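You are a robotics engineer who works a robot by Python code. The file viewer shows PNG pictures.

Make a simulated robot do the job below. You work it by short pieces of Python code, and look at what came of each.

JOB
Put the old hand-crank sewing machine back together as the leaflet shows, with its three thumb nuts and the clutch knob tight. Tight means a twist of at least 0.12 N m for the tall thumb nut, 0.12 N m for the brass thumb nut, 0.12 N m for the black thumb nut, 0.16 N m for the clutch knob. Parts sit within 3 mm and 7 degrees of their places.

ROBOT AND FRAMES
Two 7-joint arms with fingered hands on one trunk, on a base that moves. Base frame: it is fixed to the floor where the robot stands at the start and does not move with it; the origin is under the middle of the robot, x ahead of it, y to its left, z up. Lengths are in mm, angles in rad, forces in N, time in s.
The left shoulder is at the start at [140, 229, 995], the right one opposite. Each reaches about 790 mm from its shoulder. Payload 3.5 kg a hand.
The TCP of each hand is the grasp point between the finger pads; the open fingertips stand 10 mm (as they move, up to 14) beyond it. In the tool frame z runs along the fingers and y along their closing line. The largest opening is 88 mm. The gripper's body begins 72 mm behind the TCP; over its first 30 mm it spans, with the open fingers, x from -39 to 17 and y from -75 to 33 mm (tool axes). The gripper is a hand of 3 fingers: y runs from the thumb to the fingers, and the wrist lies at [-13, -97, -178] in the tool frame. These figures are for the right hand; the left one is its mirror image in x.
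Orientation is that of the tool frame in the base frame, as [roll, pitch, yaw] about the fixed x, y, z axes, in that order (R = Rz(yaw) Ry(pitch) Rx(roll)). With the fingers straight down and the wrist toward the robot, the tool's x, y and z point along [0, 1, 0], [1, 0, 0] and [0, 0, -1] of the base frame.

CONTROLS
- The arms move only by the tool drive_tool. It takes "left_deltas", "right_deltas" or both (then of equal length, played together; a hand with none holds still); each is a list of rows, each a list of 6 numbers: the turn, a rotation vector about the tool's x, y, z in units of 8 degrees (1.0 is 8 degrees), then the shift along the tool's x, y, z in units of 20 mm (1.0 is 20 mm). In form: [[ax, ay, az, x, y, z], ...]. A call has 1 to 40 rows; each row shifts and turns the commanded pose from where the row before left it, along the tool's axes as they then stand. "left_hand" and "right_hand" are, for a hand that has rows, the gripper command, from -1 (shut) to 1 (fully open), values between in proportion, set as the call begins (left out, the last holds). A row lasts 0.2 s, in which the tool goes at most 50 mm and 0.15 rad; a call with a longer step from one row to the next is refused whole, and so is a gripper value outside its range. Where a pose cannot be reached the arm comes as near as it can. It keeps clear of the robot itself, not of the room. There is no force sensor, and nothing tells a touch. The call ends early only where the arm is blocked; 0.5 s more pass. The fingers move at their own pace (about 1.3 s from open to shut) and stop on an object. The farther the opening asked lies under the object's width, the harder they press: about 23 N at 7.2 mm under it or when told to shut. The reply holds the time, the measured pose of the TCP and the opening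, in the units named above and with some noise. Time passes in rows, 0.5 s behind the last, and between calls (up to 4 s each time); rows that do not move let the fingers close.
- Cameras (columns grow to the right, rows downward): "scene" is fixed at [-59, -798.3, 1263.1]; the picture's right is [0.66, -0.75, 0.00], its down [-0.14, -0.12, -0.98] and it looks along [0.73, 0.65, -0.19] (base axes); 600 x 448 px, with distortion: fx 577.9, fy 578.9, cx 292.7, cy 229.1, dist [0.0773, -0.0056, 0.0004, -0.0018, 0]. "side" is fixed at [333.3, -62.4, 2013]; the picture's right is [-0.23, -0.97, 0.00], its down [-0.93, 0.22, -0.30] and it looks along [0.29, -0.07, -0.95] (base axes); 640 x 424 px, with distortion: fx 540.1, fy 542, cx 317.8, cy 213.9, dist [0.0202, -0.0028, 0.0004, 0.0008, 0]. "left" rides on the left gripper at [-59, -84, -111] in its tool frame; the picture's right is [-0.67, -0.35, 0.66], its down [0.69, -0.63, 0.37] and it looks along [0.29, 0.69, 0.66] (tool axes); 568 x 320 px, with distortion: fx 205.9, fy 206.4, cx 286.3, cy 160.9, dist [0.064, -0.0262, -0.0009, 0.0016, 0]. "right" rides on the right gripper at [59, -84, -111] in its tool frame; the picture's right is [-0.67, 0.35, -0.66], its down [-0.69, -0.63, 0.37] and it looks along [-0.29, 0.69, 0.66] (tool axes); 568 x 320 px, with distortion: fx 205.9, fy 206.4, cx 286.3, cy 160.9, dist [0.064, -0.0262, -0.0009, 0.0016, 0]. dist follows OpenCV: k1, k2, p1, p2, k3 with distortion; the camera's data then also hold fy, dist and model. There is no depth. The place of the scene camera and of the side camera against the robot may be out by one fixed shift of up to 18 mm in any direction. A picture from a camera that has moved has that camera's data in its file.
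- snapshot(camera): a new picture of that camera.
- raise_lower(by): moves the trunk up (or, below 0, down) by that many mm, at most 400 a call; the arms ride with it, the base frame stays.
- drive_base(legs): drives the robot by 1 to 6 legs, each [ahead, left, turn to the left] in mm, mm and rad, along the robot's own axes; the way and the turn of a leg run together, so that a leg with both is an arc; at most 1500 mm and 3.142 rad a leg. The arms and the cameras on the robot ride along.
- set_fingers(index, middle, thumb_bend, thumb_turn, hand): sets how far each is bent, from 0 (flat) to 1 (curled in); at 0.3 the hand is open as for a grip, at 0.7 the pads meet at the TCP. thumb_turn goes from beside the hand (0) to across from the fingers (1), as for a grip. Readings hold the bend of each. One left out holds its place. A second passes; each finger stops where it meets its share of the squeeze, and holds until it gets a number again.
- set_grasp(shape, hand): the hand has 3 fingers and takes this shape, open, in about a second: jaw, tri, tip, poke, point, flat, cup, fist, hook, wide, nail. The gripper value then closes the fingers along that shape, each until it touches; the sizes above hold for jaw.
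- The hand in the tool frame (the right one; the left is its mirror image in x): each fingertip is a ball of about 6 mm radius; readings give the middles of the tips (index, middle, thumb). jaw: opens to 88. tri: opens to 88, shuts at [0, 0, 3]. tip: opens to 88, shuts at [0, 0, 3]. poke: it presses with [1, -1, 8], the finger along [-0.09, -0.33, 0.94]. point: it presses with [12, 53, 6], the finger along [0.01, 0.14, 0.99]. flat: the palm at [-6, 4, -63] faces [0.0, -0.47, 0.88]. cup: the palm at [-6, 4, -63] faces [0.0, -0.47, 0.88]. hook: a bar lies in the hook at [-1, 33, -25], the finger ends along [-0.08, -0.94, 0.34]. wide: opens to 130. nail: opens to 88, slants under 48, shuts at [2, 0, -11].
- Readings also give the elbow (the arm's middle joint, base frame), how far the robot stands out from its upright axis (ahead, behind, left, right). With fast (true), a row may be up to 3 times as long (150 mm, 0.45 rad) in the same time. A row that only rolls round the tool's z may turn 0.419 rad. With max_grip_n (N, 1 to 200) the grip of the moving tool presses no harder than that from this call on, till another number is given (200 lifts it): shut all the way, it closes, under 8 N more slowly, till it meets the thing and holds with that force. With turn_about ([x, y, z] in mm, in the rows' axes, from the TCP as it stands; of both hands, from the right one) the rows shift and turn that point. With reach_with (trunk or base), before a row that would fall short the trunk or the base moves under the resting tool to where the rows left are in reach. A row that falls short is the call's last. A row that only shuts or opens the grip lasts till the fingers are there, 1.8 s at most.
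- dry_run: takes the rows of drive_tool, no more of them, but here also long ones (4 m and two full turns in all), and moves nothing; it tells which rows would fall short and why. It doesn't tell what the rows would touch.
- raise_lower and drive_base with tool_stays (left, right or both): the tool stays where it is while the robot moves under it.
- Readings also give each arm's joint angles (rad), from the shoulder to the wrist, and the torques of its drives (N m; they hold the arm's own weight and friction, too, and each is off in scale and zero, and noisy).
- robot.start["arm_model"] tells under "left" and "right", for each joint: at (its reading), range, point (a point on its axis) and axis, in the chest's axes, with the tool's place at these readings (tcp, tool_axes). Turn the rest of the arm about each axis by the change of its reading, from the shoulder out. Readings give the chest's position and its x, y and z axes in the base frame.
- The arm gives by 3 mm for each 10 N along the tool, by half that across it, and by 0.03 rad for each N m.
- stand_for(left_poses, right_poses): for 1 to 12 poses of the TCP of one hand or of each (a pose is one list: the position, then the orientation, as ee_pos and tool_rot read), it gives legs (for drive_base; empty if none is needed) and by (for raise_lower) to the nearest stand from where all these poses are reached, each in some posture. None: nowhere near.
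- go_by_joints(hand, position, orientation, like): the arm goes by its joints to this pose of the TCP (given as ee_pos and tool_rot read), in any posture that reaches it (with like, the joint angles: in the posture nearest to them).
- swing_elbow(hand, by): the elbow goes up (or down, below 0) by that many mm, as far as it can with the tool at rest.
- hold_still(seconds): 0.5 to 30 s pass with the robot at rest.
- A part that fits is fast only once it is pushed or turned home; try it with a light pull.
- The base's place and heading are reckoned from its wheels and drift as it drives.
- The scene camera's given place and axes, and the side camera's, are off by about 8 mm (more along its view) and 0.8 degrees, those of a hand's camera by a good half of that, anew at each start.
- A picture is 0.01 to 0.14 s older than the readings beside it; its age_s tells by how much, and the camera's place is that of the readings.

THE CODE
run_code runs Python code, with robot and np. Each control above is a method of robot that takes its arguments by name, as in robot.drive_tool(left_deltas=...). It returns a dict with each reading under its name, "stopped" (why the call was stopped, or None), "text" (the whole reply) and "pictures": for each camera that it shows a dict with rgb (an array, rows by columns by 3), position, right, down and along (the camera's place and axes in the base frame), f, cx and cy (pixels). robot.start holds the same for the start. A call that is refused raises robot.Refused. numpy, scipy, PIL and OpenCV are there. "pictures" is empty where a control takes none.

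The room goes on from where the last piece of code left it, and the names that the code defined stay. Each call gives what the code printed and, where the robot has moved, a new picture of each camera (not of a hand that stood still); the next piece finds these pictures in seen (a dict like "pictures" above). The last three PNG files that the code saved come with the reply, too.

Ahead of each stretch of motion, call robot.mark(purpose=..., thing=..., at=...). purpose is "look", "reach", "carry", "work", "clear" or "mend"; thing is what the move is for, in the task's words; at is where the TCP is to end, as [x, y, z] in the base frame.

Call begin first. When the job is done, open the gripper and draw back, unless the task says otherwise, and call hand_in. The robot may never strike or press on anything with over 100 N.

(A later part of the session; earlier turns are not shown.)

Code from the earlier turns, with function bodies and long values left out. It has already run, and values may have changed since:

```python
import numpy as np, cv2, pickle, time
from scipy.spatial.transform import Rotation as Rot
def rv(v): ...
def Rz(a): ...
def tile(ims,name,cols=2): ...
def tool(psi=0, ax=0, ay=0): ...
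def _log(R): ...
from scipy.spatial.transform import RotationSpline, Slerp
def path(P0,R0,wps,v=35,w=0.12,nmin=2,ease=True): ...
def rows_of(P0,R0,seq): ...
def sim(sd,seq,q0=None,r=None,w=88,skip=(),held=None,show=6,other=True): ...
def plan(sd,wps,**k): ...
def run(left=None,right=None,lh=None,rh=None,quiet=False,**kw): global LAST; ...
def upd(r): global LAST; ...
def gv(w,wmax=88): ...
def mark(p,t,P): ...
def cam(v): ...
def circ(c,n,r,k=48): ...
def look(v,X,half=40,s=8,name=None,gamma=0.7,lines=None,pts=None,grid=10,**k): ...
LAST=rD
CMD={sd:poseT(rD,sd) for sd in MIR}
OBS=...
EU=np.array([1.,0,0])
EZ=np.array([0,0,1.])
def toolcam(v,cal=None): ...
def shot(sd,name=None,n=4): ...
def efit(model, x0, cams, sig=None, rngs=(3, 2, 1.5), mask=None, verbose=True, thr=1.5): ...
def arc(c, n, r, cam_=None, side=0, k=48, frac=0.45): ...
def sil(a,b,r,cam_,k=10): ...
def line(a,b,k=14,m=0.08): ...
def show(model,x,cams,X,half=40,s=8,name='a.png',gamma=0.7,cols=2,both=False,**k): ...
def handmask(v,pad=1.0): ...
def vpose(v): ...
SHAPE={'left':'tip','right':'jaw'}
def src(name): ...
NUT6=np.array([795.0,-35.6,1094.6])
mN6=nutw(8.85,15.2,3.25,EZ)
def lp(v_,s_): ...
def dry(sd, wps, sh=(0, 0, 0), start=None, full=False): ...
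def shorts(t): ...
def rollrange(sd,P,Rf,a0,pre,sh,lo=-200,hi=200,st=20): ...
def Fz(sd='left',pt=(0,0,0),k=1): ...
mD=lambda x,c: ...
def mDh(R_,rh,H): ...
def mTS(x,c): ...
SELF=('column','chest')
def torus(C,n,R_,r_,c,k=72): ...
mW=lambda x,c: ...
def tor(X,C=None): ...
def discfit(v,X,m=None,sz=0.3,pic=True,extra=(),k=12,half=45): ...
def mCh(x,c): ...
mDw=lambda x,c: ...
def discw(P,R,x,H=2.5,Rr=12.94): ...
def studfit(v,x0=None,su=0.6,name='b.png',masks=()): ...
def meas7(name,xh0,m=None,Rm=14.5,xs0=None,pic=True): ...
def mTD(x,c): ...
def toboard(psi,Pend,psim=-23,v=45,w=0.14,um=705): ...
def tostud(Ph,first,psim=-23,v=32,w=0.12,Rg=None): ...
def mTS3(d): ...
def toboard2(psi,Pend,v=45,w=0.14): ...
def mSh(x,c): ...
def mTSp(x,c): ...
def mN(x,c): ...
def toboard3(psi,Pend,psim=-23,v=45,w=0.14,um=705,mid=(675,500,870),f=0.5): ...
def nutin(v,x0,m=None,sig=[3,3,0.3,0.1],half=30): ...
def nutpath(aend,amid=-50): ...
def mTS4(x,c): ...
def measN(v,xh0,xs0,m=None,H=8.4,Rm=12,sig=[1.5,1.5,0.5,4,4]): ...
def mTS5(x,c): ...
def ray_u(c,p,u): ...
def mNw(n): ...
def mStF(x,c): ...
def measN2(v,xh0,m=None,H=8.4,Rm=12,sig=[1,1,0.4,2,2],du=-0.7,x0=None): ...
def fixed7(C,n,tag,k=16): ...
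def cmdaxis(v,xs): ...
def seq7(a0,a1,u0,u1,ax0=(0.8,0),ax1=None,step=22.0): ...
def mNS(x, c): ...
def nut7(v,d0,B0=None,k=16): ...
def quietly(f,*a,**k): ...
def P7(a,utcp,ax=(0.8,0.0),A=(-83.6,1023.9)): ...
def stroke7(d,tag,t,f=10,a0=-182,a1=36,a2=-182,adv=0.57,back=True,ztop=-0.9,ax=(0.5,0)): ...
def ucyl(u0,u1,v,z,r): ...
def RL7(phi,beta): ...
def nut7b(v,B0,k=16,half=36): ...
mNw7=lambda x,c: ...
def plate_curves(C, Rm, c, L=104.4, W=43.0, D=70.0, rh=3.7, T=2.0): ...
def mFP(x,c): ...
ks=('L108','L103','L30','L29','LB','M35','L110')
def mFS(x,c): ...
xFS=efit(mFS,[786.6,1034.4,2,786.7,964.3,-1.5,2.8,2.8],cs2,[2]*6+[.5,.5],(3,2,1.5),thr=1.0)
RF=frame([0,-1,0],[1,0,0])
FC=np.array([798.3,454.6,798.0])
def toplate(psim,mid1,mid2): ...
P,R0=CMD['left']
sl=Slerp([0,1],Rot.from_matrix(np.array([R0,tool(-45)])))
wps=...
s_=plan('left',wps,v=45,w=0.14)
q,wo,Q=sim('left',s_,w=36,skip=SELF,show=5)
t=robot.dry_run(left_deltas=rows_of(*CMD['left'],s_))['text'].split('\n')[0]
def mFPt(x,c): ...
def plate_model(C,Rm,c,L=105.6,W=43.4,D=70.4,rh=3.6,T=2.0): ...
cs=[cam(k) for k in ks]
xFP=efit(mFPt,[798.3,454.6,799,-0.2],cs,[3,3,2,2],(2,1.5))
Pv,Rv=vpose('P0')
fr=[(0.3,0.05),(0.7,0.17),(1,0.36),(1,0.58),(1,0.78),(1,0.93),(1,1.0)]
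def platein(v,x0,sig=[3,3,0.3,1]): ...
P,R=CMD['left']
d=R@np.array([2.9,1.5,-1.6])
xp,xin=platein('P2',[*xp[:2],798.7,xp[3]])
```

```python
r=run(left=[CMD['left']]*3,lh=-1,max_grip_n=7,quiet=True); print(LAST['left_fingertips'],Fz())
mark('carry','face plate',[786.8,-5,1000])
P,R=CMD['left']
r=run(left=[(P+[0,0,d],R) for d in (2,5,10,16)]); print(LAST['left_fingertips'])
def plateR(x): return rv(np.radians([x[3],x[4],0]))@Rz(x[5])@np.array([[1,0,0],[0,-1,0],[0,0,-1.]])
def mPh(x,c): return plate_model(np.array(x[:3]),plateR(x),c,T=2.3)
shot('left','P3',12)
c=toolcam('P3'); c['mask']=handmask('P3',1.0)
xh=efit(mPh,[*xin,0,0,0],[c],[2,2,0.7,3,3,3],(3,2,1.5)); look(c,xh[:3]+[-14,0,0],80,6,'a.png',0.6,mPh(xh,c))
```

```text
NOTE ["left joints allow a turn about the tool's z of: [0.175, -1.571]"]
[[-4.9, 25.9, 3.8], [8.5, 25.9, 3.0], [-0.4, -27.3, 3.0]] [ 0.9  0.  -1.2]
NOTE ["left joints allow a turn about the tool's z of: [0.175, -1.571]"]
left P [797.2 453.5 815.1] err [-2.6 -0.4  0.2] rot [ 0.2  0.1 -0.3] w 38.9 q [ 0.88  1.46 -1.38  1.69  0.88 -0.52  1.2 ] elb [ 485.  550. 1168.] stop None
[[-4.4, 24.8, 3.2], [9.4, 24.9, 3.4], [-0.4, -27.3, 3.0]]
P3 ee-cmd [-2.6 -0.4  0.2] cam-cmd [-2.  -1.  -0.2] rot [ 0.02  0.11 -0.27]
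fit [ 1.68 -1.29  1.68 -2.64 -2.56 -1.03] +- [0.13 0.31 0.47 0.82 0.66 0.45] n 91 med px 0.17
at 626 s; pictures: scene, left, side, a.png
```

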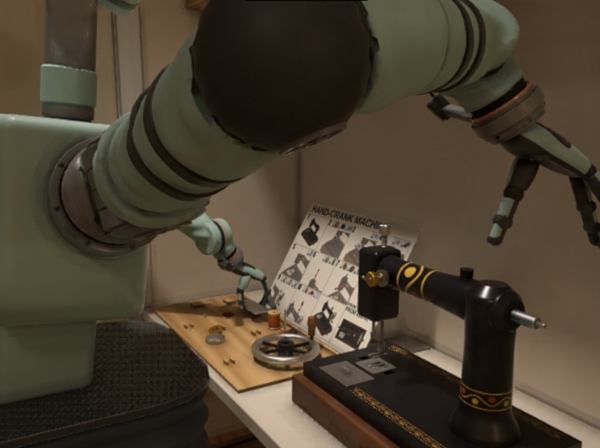

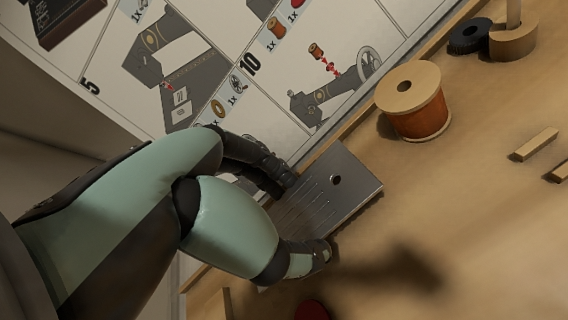

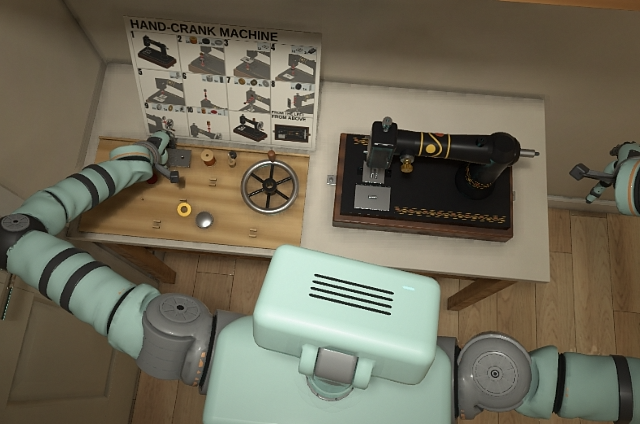

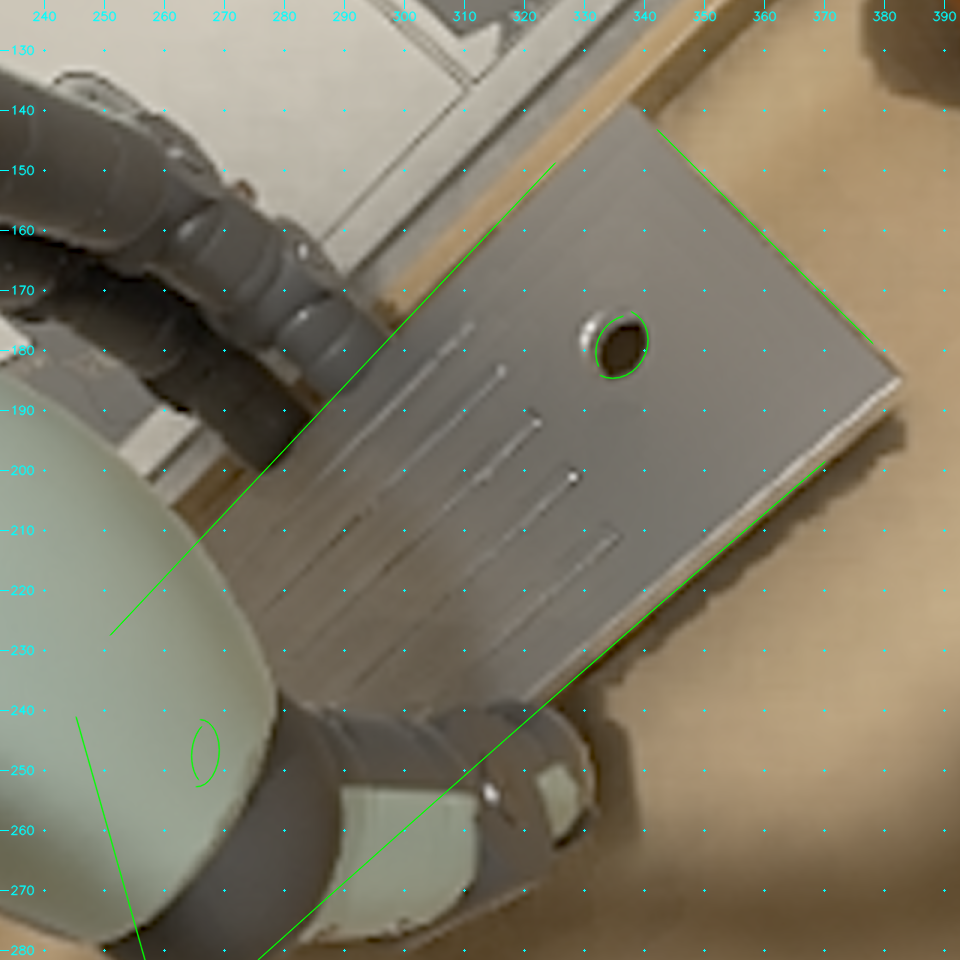

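```python
def plate_model(C,Rm,c,L=105.6,W=43.4,D=70.4,rh=3.6,T=2.3):
    a,b,n=Rm.T; o=[]; e=c['position']-C
    for s in (-1,1):
        k=T if (e-s*b*W/2)@(s*b)>0 else 0; o.append(line(C-n*k+s*b*W/2-a*(L/2-2),C-n*k+s*b*W/2+a*(L/2-2),60))
        k=T if (e-s*a*L/2)@(s*a)>0 else 0; o.append(line(C-n*k+s*a*L/2-b*(W/2-2),C-n*k+s*a*L/2+b*(W/2-2),24))
        o.append(arc(C+s*a*D/2,n,rh,c,1,32,frac=0.5)); o.append(arc(C+s*a*D/2-n*T,n,rh,c,-1,24,frac=0.3))
    return o
for v in ('P0','P1','P2','P3'):
    c=toolcam(v); c['mask']=handmask(v,1.0); P,R=vpose(v)
    x0=[*(R.T@(np.array([798.4,454.5,798.9])-P)),0,0,0] if v!='P3' else [1.8,-0.3,1.8,0,0,0]
    if v=='P1': x0=[4.68,1.74,0.34,0,0,0]
    print(v,end=' '); efit(mPh,x0,[c],[2,2,0.7,3,3,3],(2,1.5,1.5))
```

```text
P0 fit [-0.38  2.29 34.52  0.73  0.38 -0.57] +- [0.12 0.25 0.52 0.66 0.78 0.46] n 166 med px 0.11
P1 fit [ 4.82  1.79  0.44 -1.1   0.83 -0.77] +- [0.16 0.31 0.49 0.65 0.75 0.56] n 115 med px 0.12
P2 fit [ 1.95 -0.29  1.8  -1.16  0.12 -0.25] +- [0.15 0.26 0.44 0.62 0.65 0.48] n 129 med px 0.08
P3 fit [ 1.71 -1.44  1.31 -1.98 -1.66 -1.23] +- [0.12 0.29 0.46 0.73 0.66 0.4 ] n 107 med px 0.17
at 626 s; pictures: none, as the robot has not moved
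```

```python
HP=np.array([[x_,y_,3,4] for x_ in np.linspace(-49,53,9) for y_ in (-19,0,19)],float)
P,R0=CMD['left']; sl=Slerp([0,1],Rot.from_matrix(np.array([R0,RF])))
Ph=np.array([786.8,22,1000.4])+[2.0,1,-0.5]
wps=[(P+[-4,-8,40],sl(0.04).as_matrix()),(np.array([785,360,925.]),sl(0.35).as_matrix()),(np.array([785,190,985.]),sl(0.8).as_matrix()),(np.array([788,70,1000.]),sl(0.99).as_matrix()),(Ph,RF)]
s_=plan('left',wps,v=28,w=0.09)
OBS.pop('fplate',None)
q,wo,Q=sim('left',s_,w=42,skip=SELF,held=HP,show=6)
t=robot.dry_run(left_deltas=rows_of(*CMD['left'],s_))['text'].split('\n')[0]; print(len(s_),t)
def mHead(x,c):
    d=np.array(x[:3]); y=np.array(xFS,float).copy(); y[[0,3]]+=d[0]; y[[2,5]]+=d[1]; y[[1,4]]+=d[2]; return mFS(y,c)
if 'every row' in t and min(x[0] for x in wo.values())>5:
    r=run(left=s_); print(LAST['left_fingertips'])
    shot('left','P4',16); c=toolcam('P4'); c['mask']=handmask('P4',1.0)
    xh=efit(mPh,[1.7,-1.4,1.4,-2,-1.7,-1.2],[c],[2,2,0.7,3,3,3],(3,2,1.5)); look(c,xh[:3]+[-14,0,0],80,6,'a.png',0.6,mPh(xh,c))
    c=cam('P4'); look(c,np.array([786.8,0,1010]),80,6,'b.png',0.5,mFS(xFS,c))
```

```text
left 22 rows ikerr 0.2 q [ 0.68  0.77 -0.92  1.87  2.45  0.17 -0.04] elbow [ 534.  440. 1005.] | held/fstud 12@21, held/spool 24@0, tips/head 25@21, held/head 27@21, tips/lip 29@0, fingers/head 30@21
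22 every row is in reach
NOTE ["left joints allow a turn about the tool's z of: [2.269, -2.269]"]
left P [ 785.6   20.  1000.9] err [-3.2 -3.   1. ] rot [ 0.6  0.1 -0.4] w 39.1 q [ 0.73  0.81 -0.99  1.9   2.31  0.22  0.09] elb [ 544.  447. 1019.] stop None
[[-4.4, 24.8, 3.2], [9.4, 24.9, 3.4], [0.5, -27.1, 1.3]]
P4 ee-cmd [-3.2 -3.   1. ] cam-cmd [-3.5 -2.9  0.2] rot [ 0.47  0.04 -0.48]
fit [ 2.33 -1.41  1.18 -0.84 -1.65 -0.71] +- [0.12 0.34 0.55 0.73 0.73 0.49] n 109 med px 0.13
at 631 s; pictures: scene, left, side, a.png, b.png
```

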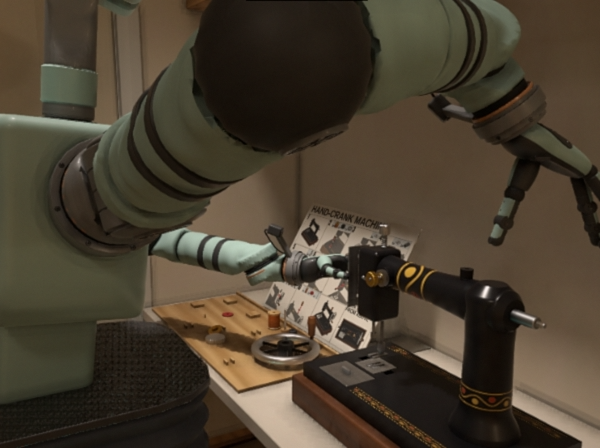

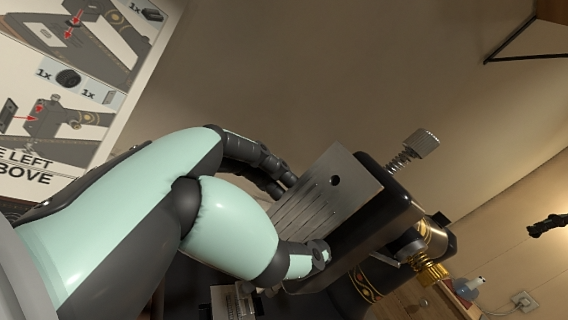

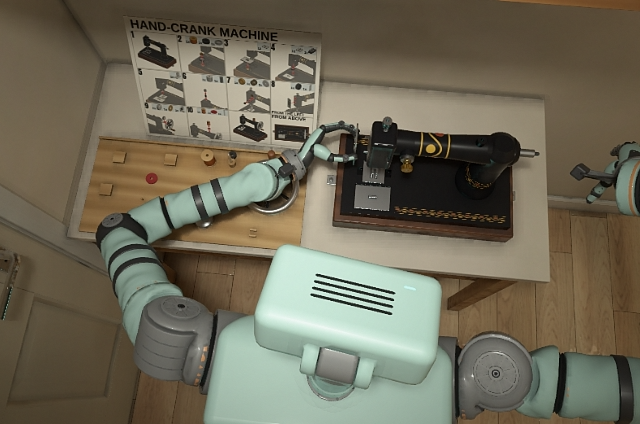

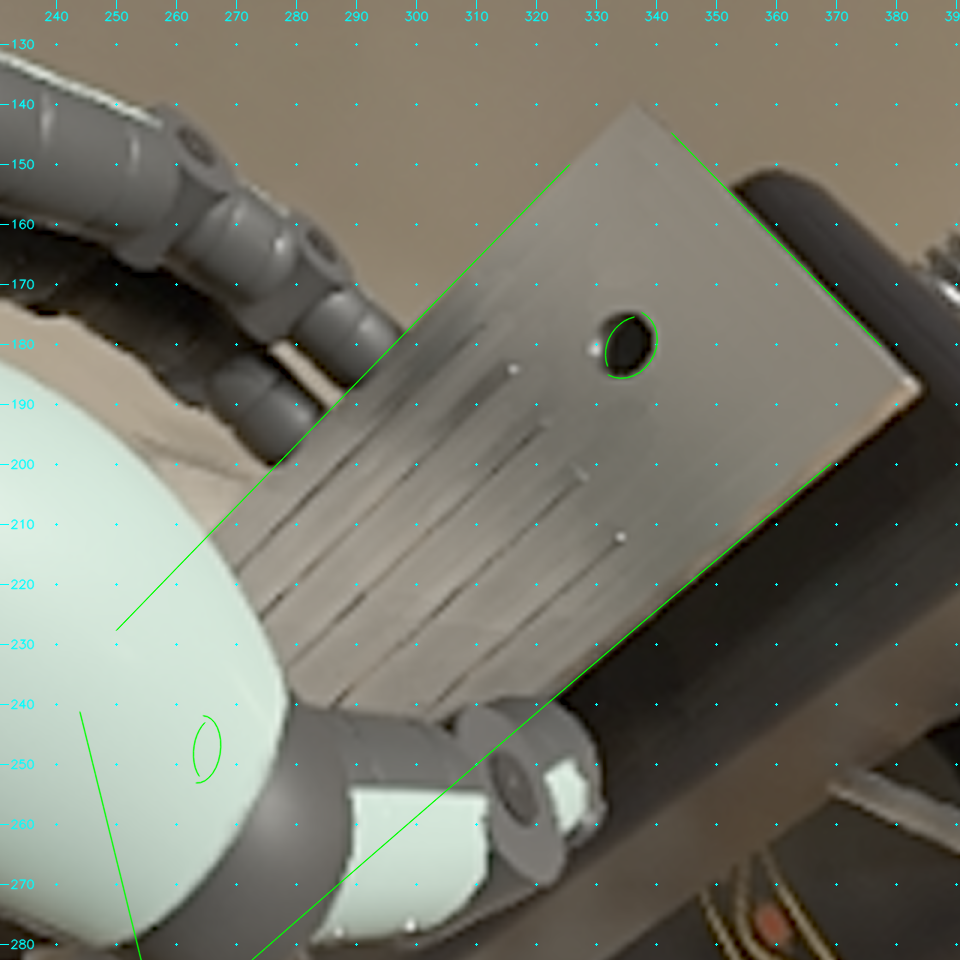

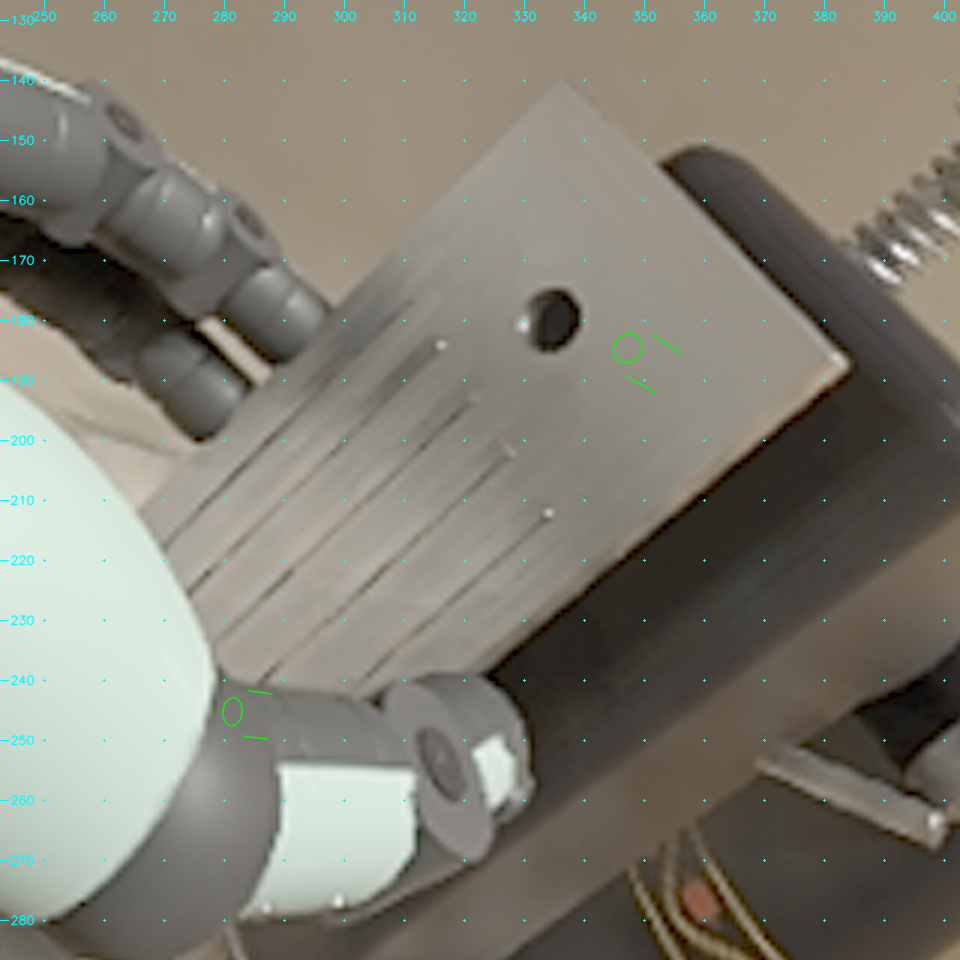

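```python
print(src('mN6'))
TBw=np.array([754.6,-85.3,1024.4])
def mReg(x,c):
    d=np.array(x[:3]); return list(mN6(NUT6+d,c))+list(mNS([*(TBw+d),27.0],c))[1:2]+[circ(TBw+d-[27,0,0],EU,10.5,32)][:0]+sil(TBw+d-[25.8,0,0],TBw+d-[19,0,0],10.9,c,10)+[arc(TBw+d-[26.7,0,0],EU,10.6,c,-1,frac=0.4),arc(TBw+d-[18.6,0,0],EU,10.7,c,1,frac=0.4)]
c=cam('P4'); c['mask']=handmask('P4',1.0)
dreg=efit(mReg,[0,0,0],[c],[1.2,1.2,1.2],(3,2,1.5),thr=1.0)
tile([look(c,NUT6-[0,0,8],30,12,None,0.6,mReg(dreg,c)),look(c,TBw-[18,0,0],30,12,None,0.6,mReg(dreg,c))],'a.png',2)
def plateW(v,xh,dreg):
    P,R=vpose(v); P=P-dreg; C=P+R@np.array(xh[:3]); Rm=R@plateR(xh); a,b,n=Rm.T
    up=C-a*35.2-n*2.3; lo=C+a*35.2-n*2.3
    print('centre',C.round(2),'upper hole - stud tip',(up-[xFS[0],xFS[2],xFS[1]]).round(2),'lower hole - pin tip',(lo-[xFS[3],xFS[5],xFS[4]]).round(2),'tilt',np.degrees(_log(Rm@(RF@plateR([0]*6)).T)).round(2)); return C,Rm
bias6=np.array([0,0,0,-0.5,0.4,-0.3])
C,Rm=plateW('P4',xh-bias6,dreg)
shot('scene','C28',24); shot('side','S9',24)
ims=[]
def pl_out(C,Rm,T=2.3):
    a,b,n=Rm.T; K=np.array([C+sa*a*52.8+sb*b*21.7 for sa,sb in ((-1,-1),(-1,1),(1,1),(1,-1),(-1,-1))]); return [K,K-n*T,circ(C-a*35.2-n*T,n,3.6,16),circ(C+a*35.2-n*T,n,3.6,16)]
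for k in ('C28','S9'):
    c=cam(k); ims+=[look(c,C,40,10,None,0.55),look(c,C,40,10,None,0.55,pl_out(C,Rm)+mFS(xFS,c))]
tile(ims,'b.png',2)
```

```text
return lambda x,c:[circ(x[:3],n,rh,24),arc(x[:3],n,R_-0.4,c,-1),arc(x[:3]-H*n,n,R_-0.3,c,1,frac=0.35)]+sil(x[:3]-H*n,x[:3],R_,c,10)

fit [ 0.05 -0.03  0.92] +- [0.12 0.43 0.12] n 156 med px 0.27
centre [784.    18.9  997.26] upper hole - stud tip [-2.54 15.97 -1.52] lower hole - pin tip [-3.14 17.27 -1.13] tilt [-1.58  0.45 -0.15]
at 631 s; pictures: a.png, b.png
```

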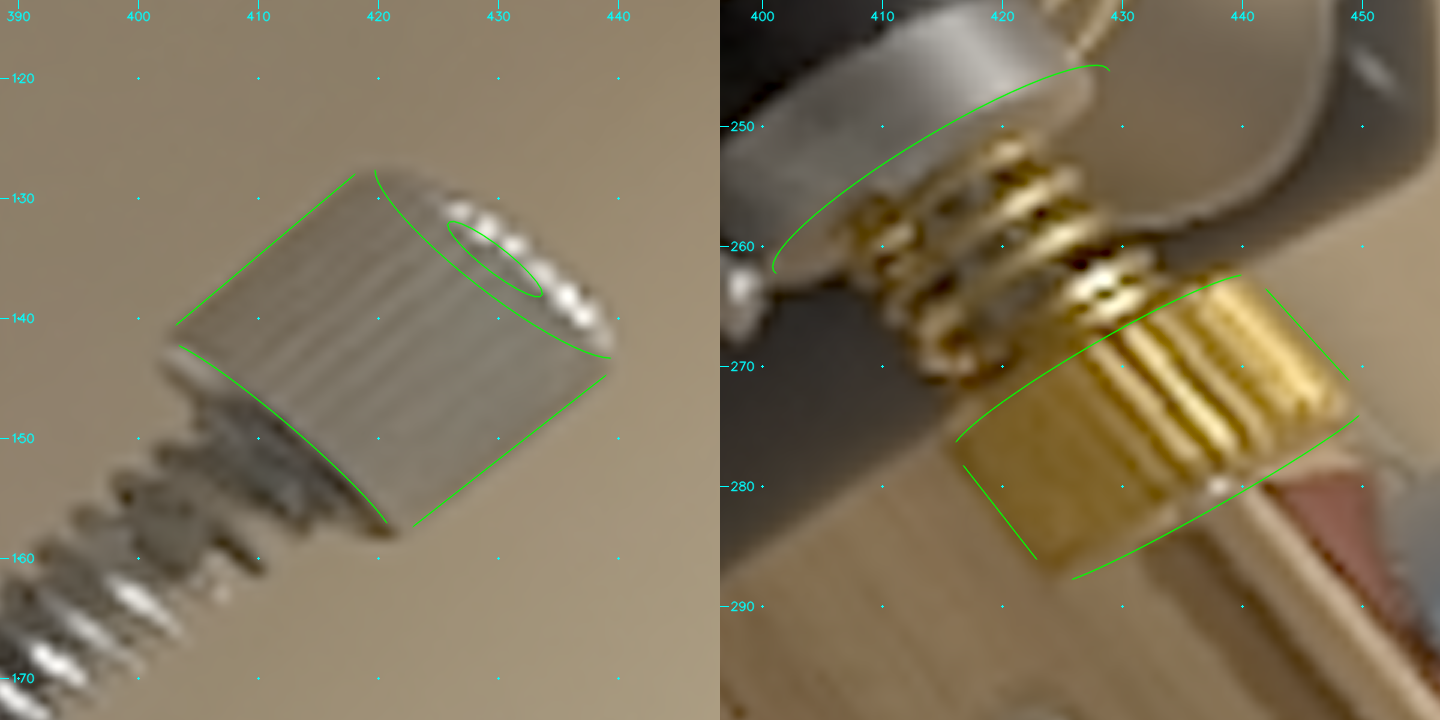

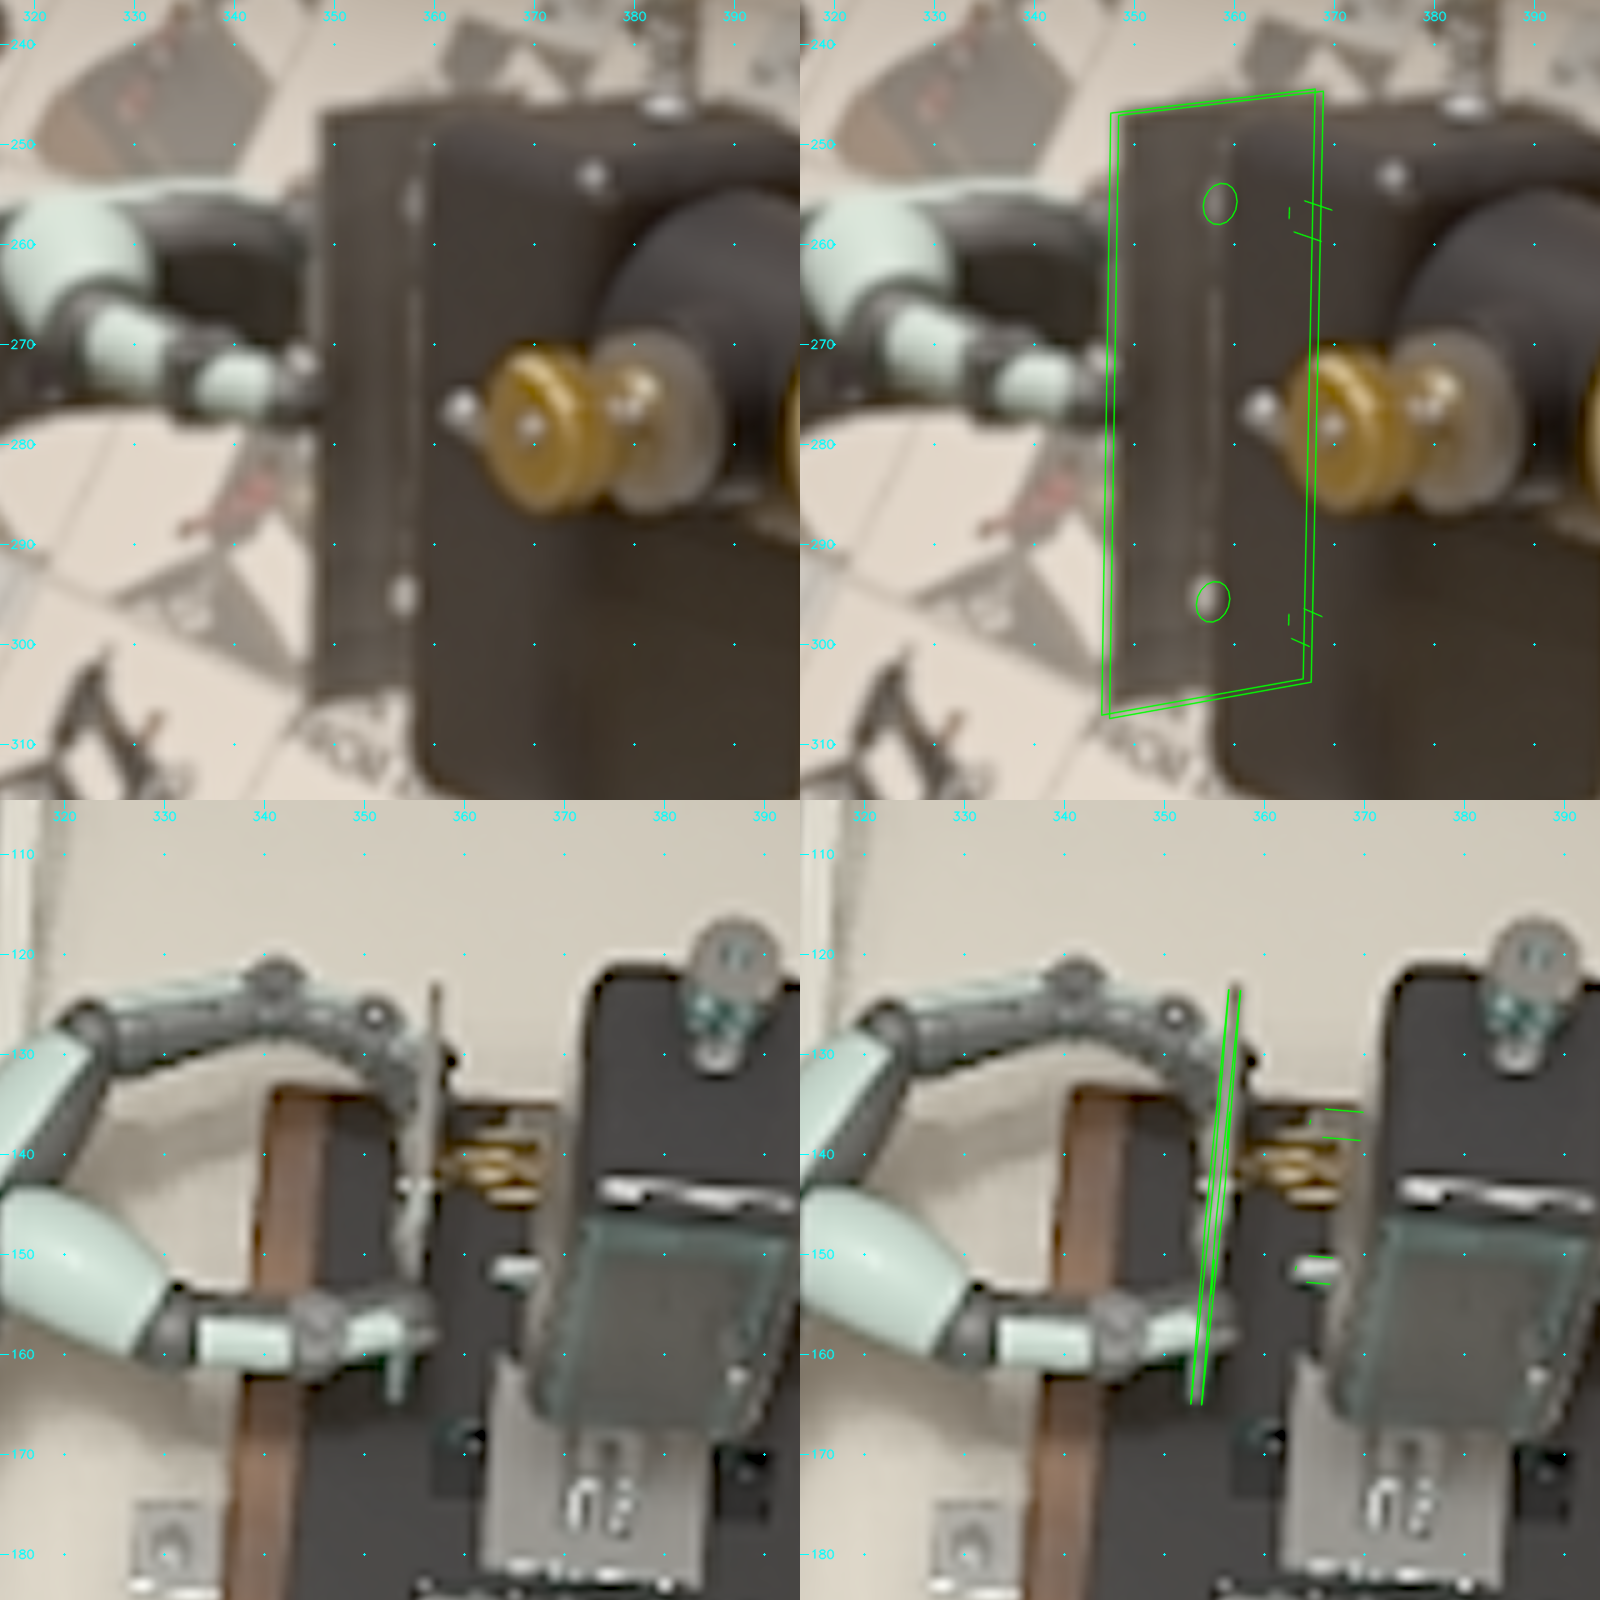

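```python
def mReg(x,c):
    d=np.array(x[:3]); N=NUT6+d; B=TBw+d
    return sil(N-[0,0,14],N-[0,0,1.5],8.9,c,14)+[arc(N-[0,0,0.5],EZ,8.5,c,1,frac=0.35)]+sil(B-[25.8,0,0],B-[19,0,0],10.9,c,10)+[arc(B-[26.7,0,0],EU,10.6,c,-1,frac=0.4),arc(B-[18.6,0,0],EU,10.7,c,1,frac=0.4),arc(B-[5.7,0,0],EU,12.94,c,1,48,frac=0.45)]+sil(B-[5.2,0,0],B-[0.5,0,0],12.94,c,6)
c=cam('P4'); c['mask']=handmask('P4',1.0)
dreg=efit(mReg,[0,0,0],[c],[1.2,1.2,1.2],(3,2,1.5),thr=1.0); C,Rm=plateW('P4',xh-bias6,dreg)
def measP(v,xh0,d0):
    shot('left',v,16); c=toolcam(v); c['mask']=handmask(v,1.0)
    xh=efit(mPh,xh0,[c],[1,1,0.5,1.5,1.5,1.5],(2,1.5,1.5)); im=look(c,xh[:3]+[-24,0,0],45,8,None,0.55,mPh(xh,c))
    c=cam(v); c['mask']=handmask(v,1.0); d=efit(mReg,d0,[c],[1.2,1.2,1.2],(3,2,1.5),thr=1.0); C,Rm=plateW(v,xh-bias6,d)
    tile([im,look(c,np.array([xFS[0],xFS[2],xFS[1]]),20,18,None,0.5),look(c,NUT6-[0,0,8],30,12,None,0.6,mReg(d,c)),look(c,TBw-[18,0,0],30,12,None,0.6,mReg(d,c))],'a.png',2); return xh,d,C,Rm
P,R=CMD['left']
Q=rv(np.radians([1.0,-0.4,0])); Rn=Q@R; cen=P+R@np.array([2.3,-1.4,1.2])
up=C-Rm[:,0]*35.2; lo=C+Rm[:,0]*35.2
d=np.array([786.83-C[0],-12.0,998.65-C[2]]); print(d)
Pn=cen+d-Rn@np.array([2.3,-1.4,1.2])
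r=run(left=path(P,R,[(Pn,Rn)],v=5))
xh,dreg,C,Rm=measP('P5',xh,dreg)
```

```text
fit [ 0.16 -0.41  0.18] +- [0.11 0.33 0.11] n 148 med px 0.19
centre [783.88  19.29 998.01] upper hole - stud tip [-2.65 16.36 -0.78] lower hole - pin tip [-3.25 17.66 -0.39] tilt [-1.58  0.45 -0.15]
[  2.95 -12.     0.64]
NOTE ["left joints allow a turn about the tool's z of: [2.269, -2.269]"]
left P [ 787.3   10.  1000.6] err [-4.4 -1.   0. ] rot [ 0.4  0.  -0.4] w 39.1 q [ 0.78  0.8  -1.04  1.9   2.33  0.27  0.07] elb [ 555.  440. 1026.] stop None
P5 ee-cmd [-4.4 -1.   0. ] cam-cmd [-3.3 -1.6  0.1] rot [ 0.44 -0.   -0.34]
fit [ 2.34 -1.54  0.98 -0.62 -1.62 -0.75] +- [0.12 0.27 0.4  0.59 0.62 0.45] n 109 med px 0.13
fit [ 0.45 -0.14 -0.58] +- [0.12 0.34 0.13] n 139 med px 0.28
centre [785.91   8.88 998.86] upper hole - stud tip [-0.88  5.34  0.04] lower hole - pin tip [-0.98  7.87  0.41] tilt [-0.58  0.05 -0.23]
at 633 s; pictures: scene, left, side, a.png
```

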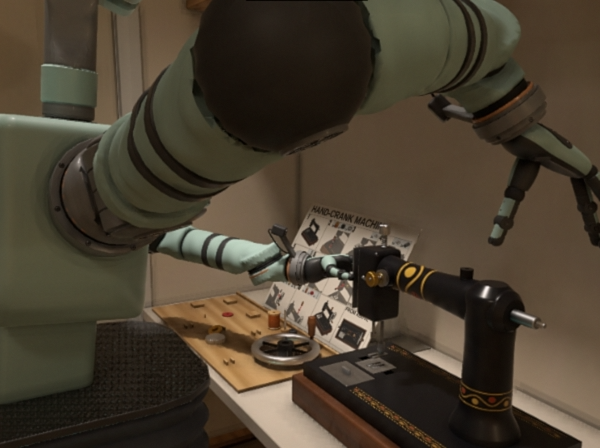

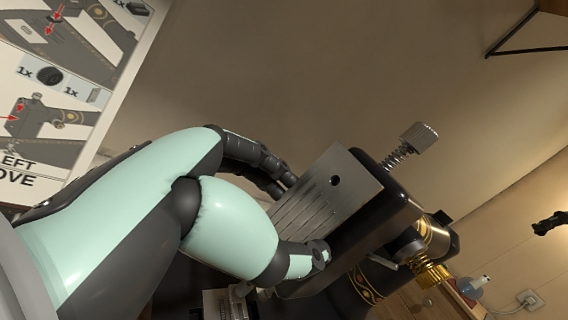

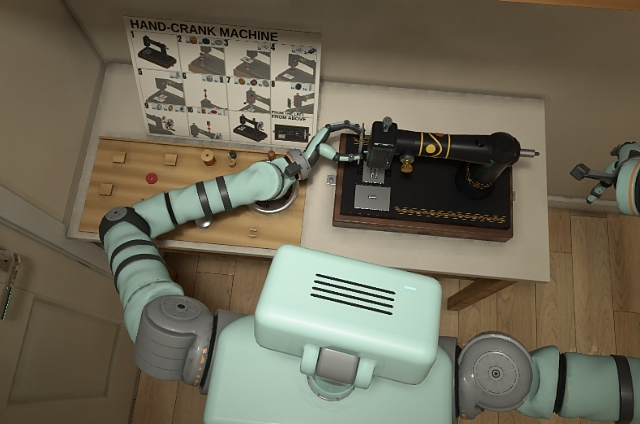

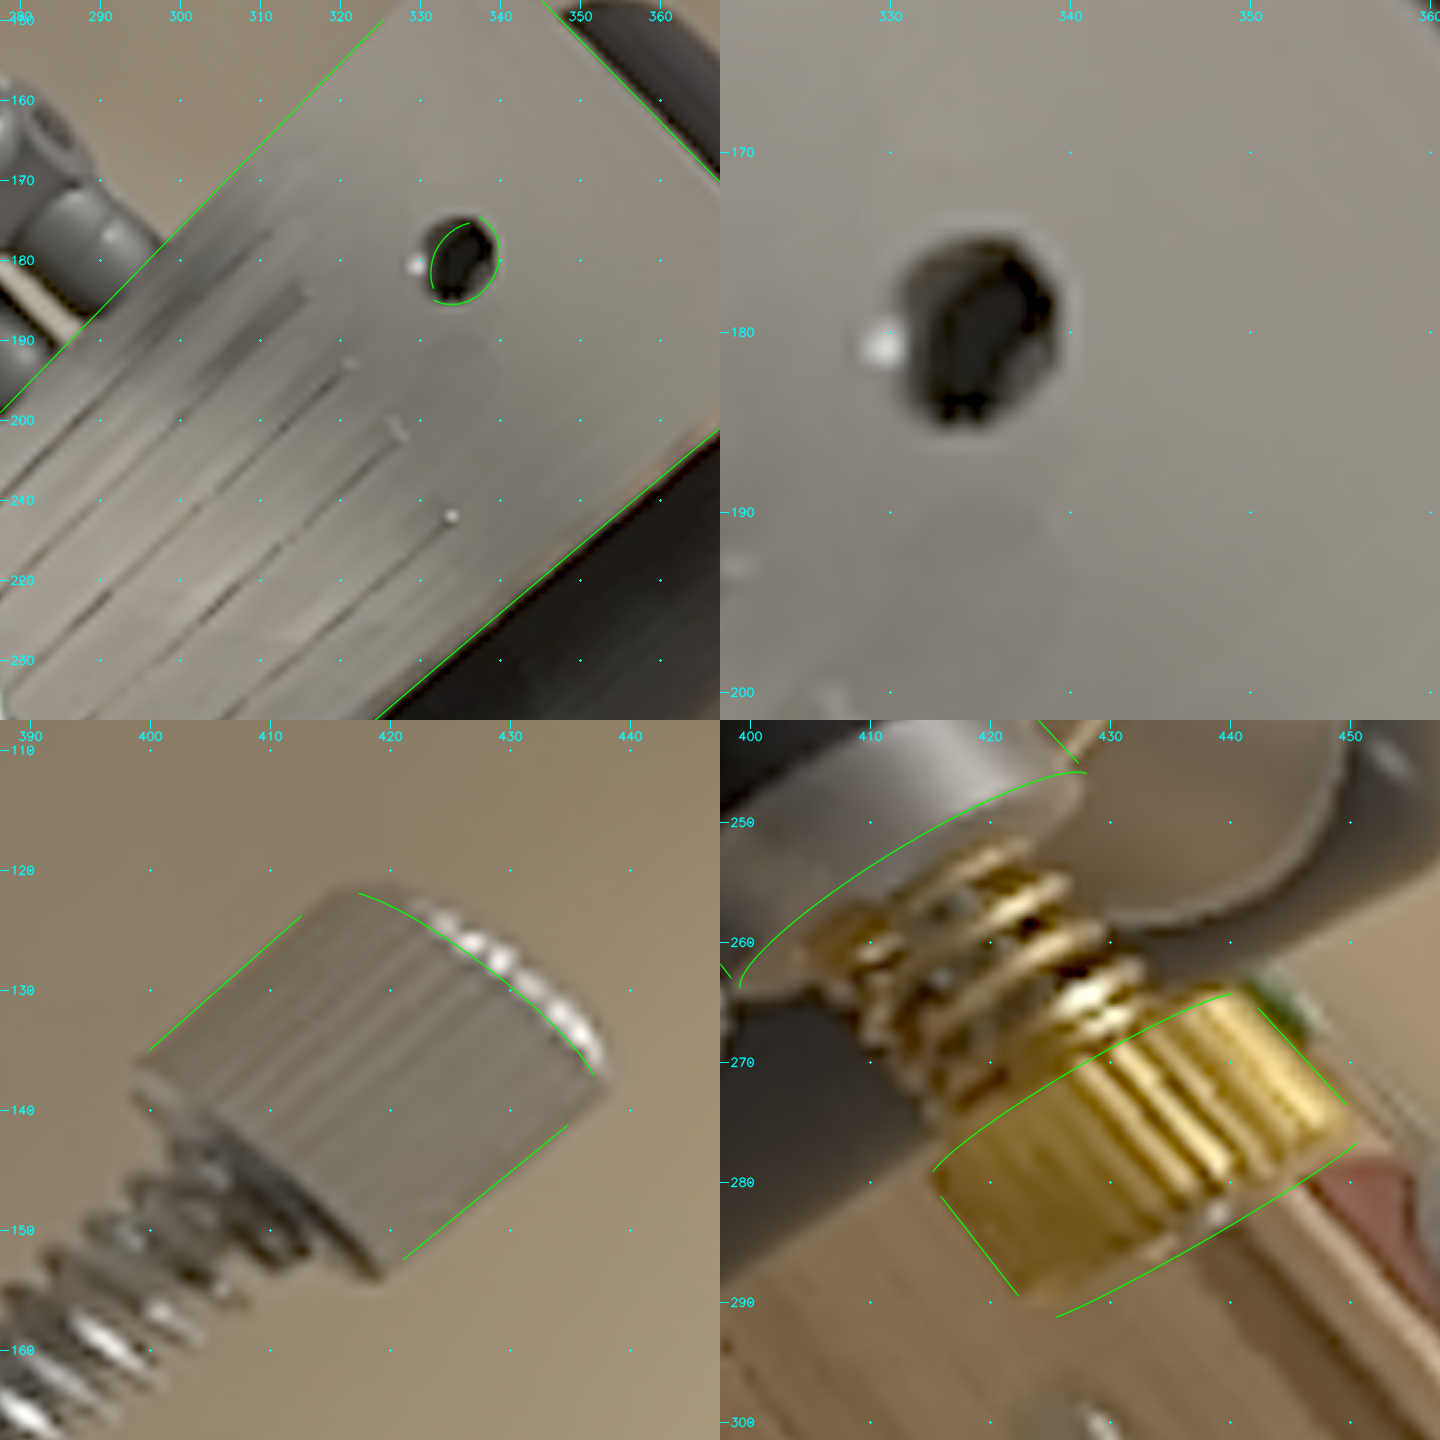

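```python
P,R=CMD['left']
r=run(left=[(P+[0.9,-d,-0.2],R) for d in (2.5,5.5,7.5)]); print(Fz())
xh,dreg,C,Rm=measP('P6',xh,dreg)
```

```text
NOTE ["left joints allow a turn about the tool's z of: [2.443, -2.269]"]
left P [ 789.3    2.3 1001.2] err [-3.4 -1.2  0.8] rot [ 0.5  0.  -0.4] w 39.1 q [ 0.79  0.78 -1.05  1.88  2.33  0.28  0.06] elb [ 557.  435. 1023.] stop None
[ 0.3 -0.5 -1. ]
P6 ee-cmd [-3.4 -1.2  0.8] cam-cmd [-4.1 -1.1  0.1] rot [ 0.5  -0.08 -0.42]
fit [ 2.28 -1.55  0.91 -0.41 -1.99 -0.63] +- [0.11 0.26 0.39 0.55 0.56 0.41] n 108 med px 0.11
fit [0.63 0.2  0.53] +- [0.11 0.3  0.12] n 142 med px 0.26
centre [786.71   1.27 998.01] upper hole - stud tip [-0.2  -2.08 -0.79] lower hole - pin tip [-0.07  0.06 -0.42] tilt [-0.89 -0.14 -0.52]
at 634 s; pictures: scene, left, side, a.png
```

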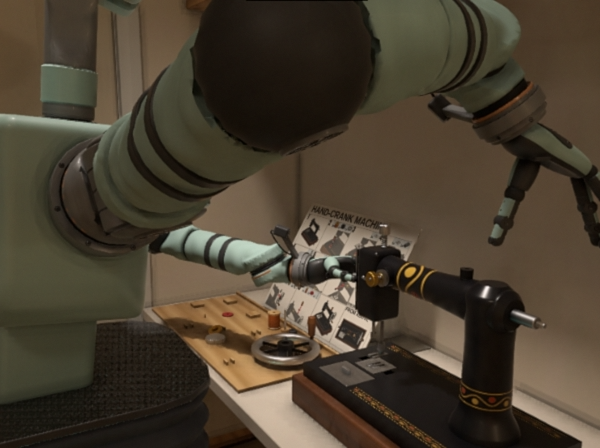

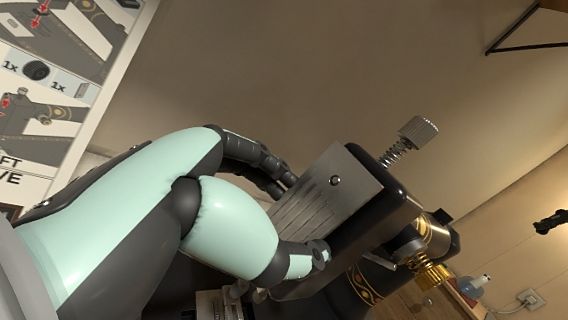

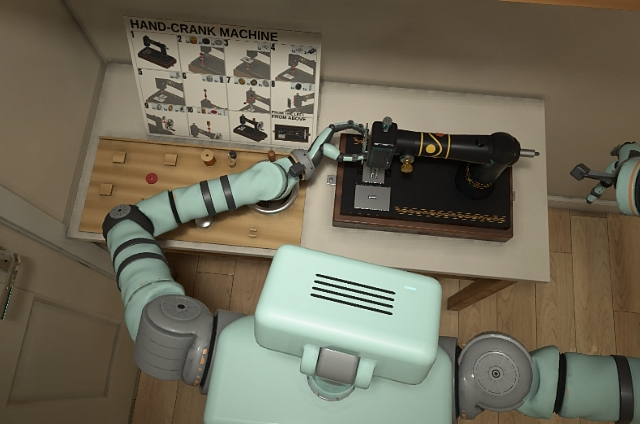

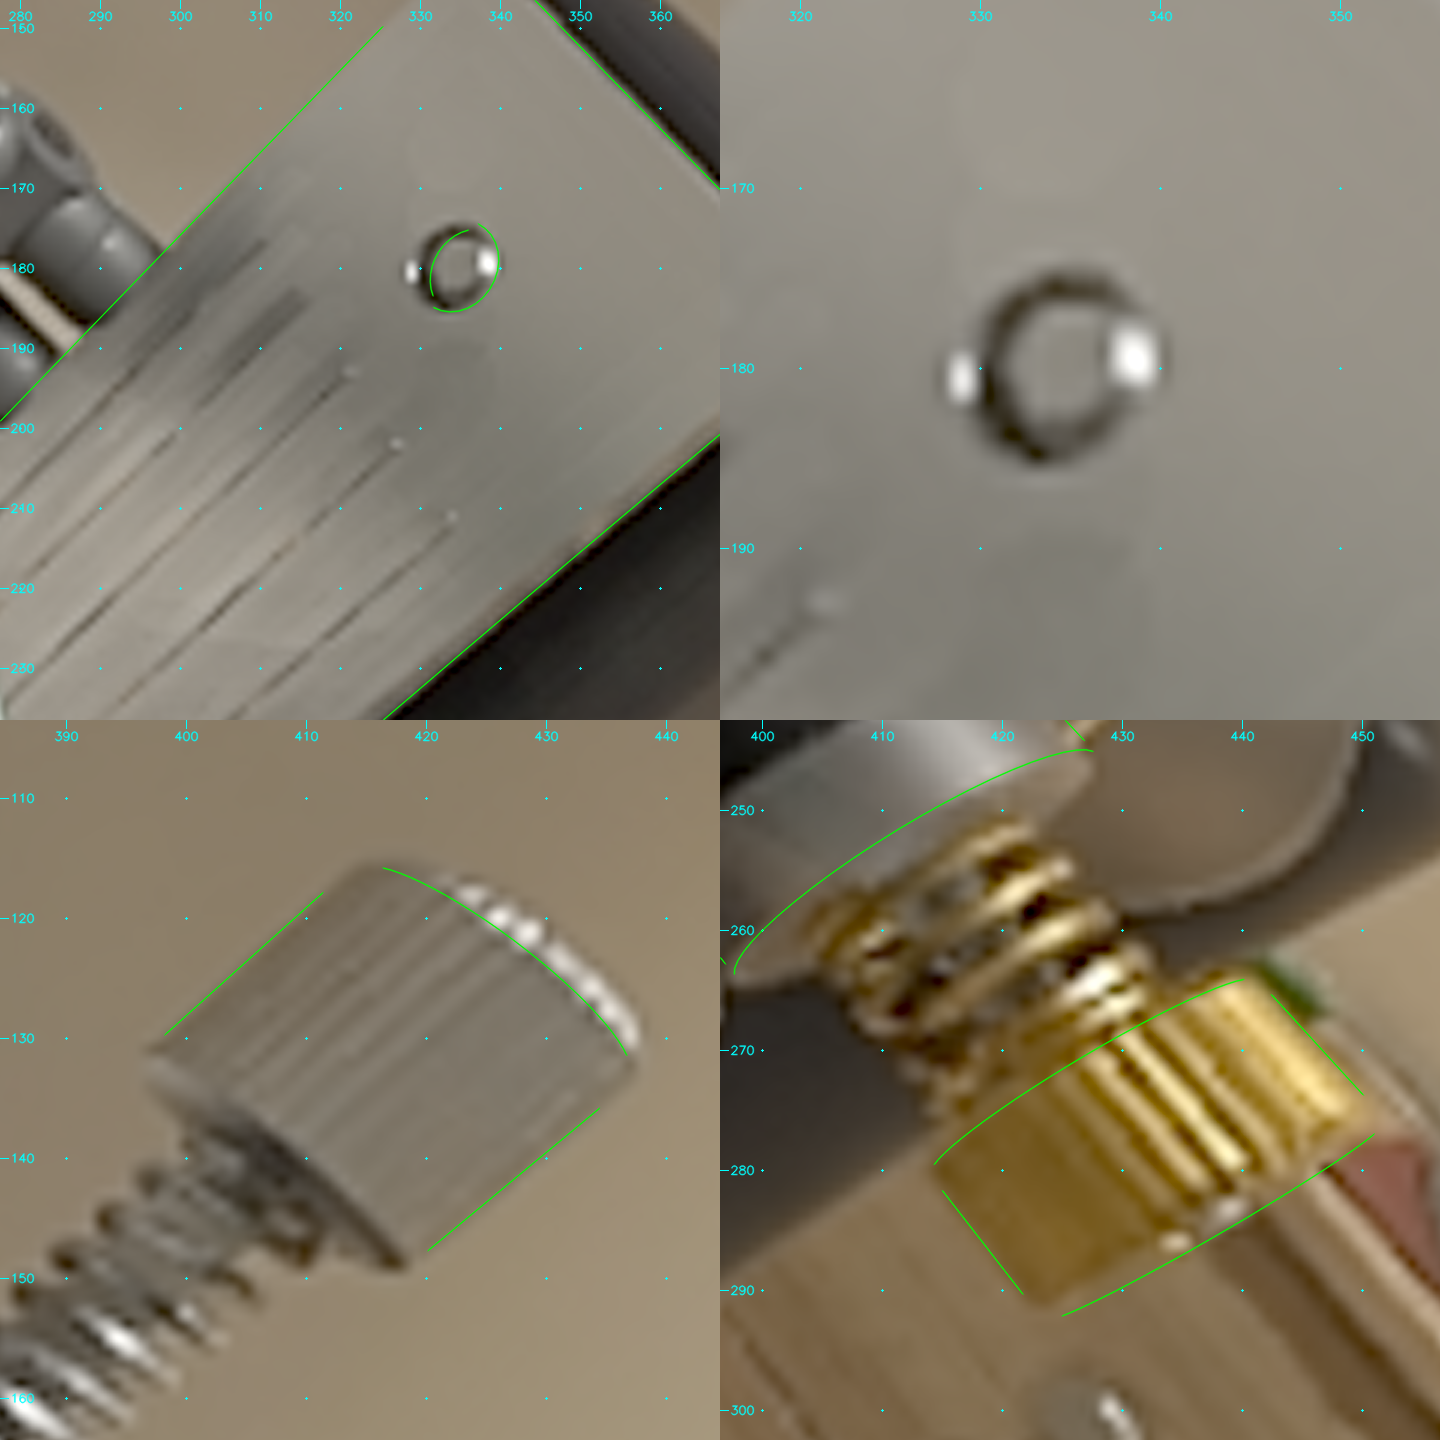

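```python
P,R=CMD['left']
r=run(left=[(P+[0.1,-d,0.4],R) for d in (2,4.5)]); F=Fz(); print(F)
xh,dreg,C,Rm=measP('P7',xh,dreg)
if abs(F[1])<3 and abs(xh[4]+1.8)<2.5:
    P,R=CMD['left']; r=run(left=[(P+[0,-d,0],R) for d in (3,5.5)]); print(Fz())
    xh,dreg,C,Rm=measP('P8',xh,dreg)
```

```text
NOTE ["left joints allow a turn about the tool's z of: [2.443, -2.269]"]
left P [ 789.3   -0.8 1000.6] err [-3.5  0.3 -0.2] rot [ 0.4  0.1 -0.3] w 39.1 q [ 0.8   0.78 -1.06  1.88  2.33  0.3   0.06] elb [ 560.  429. 1027.] stop None
[-1.4  3.8 -0.6]
P7 ee-cmd [-3.5  0.3 -0.2] cam-cmd [-4.4  1.   1.2] rot [ 0.35  0.08 -0.34]
fit [ 2.32 -1.68  0.92 -0.49 -1.91 -0.42] +- [0.1  0.26 0.37 0.55 0.53 0.38] n 106 med px 0.12
fit [0.51 0.4  0.56] +- [0.1  0.25 0.09] n 144 med px 0.17
centre [786.63  -1.69 998.37] upper hole - stud tip [-0.31 -5.   -0.43] lower hole - pin tip [-0.12 -2.94 -0.06] tilt [-0.96 -0.19 -0.36]
at 634 s; pictures: scene, side, a.png
```

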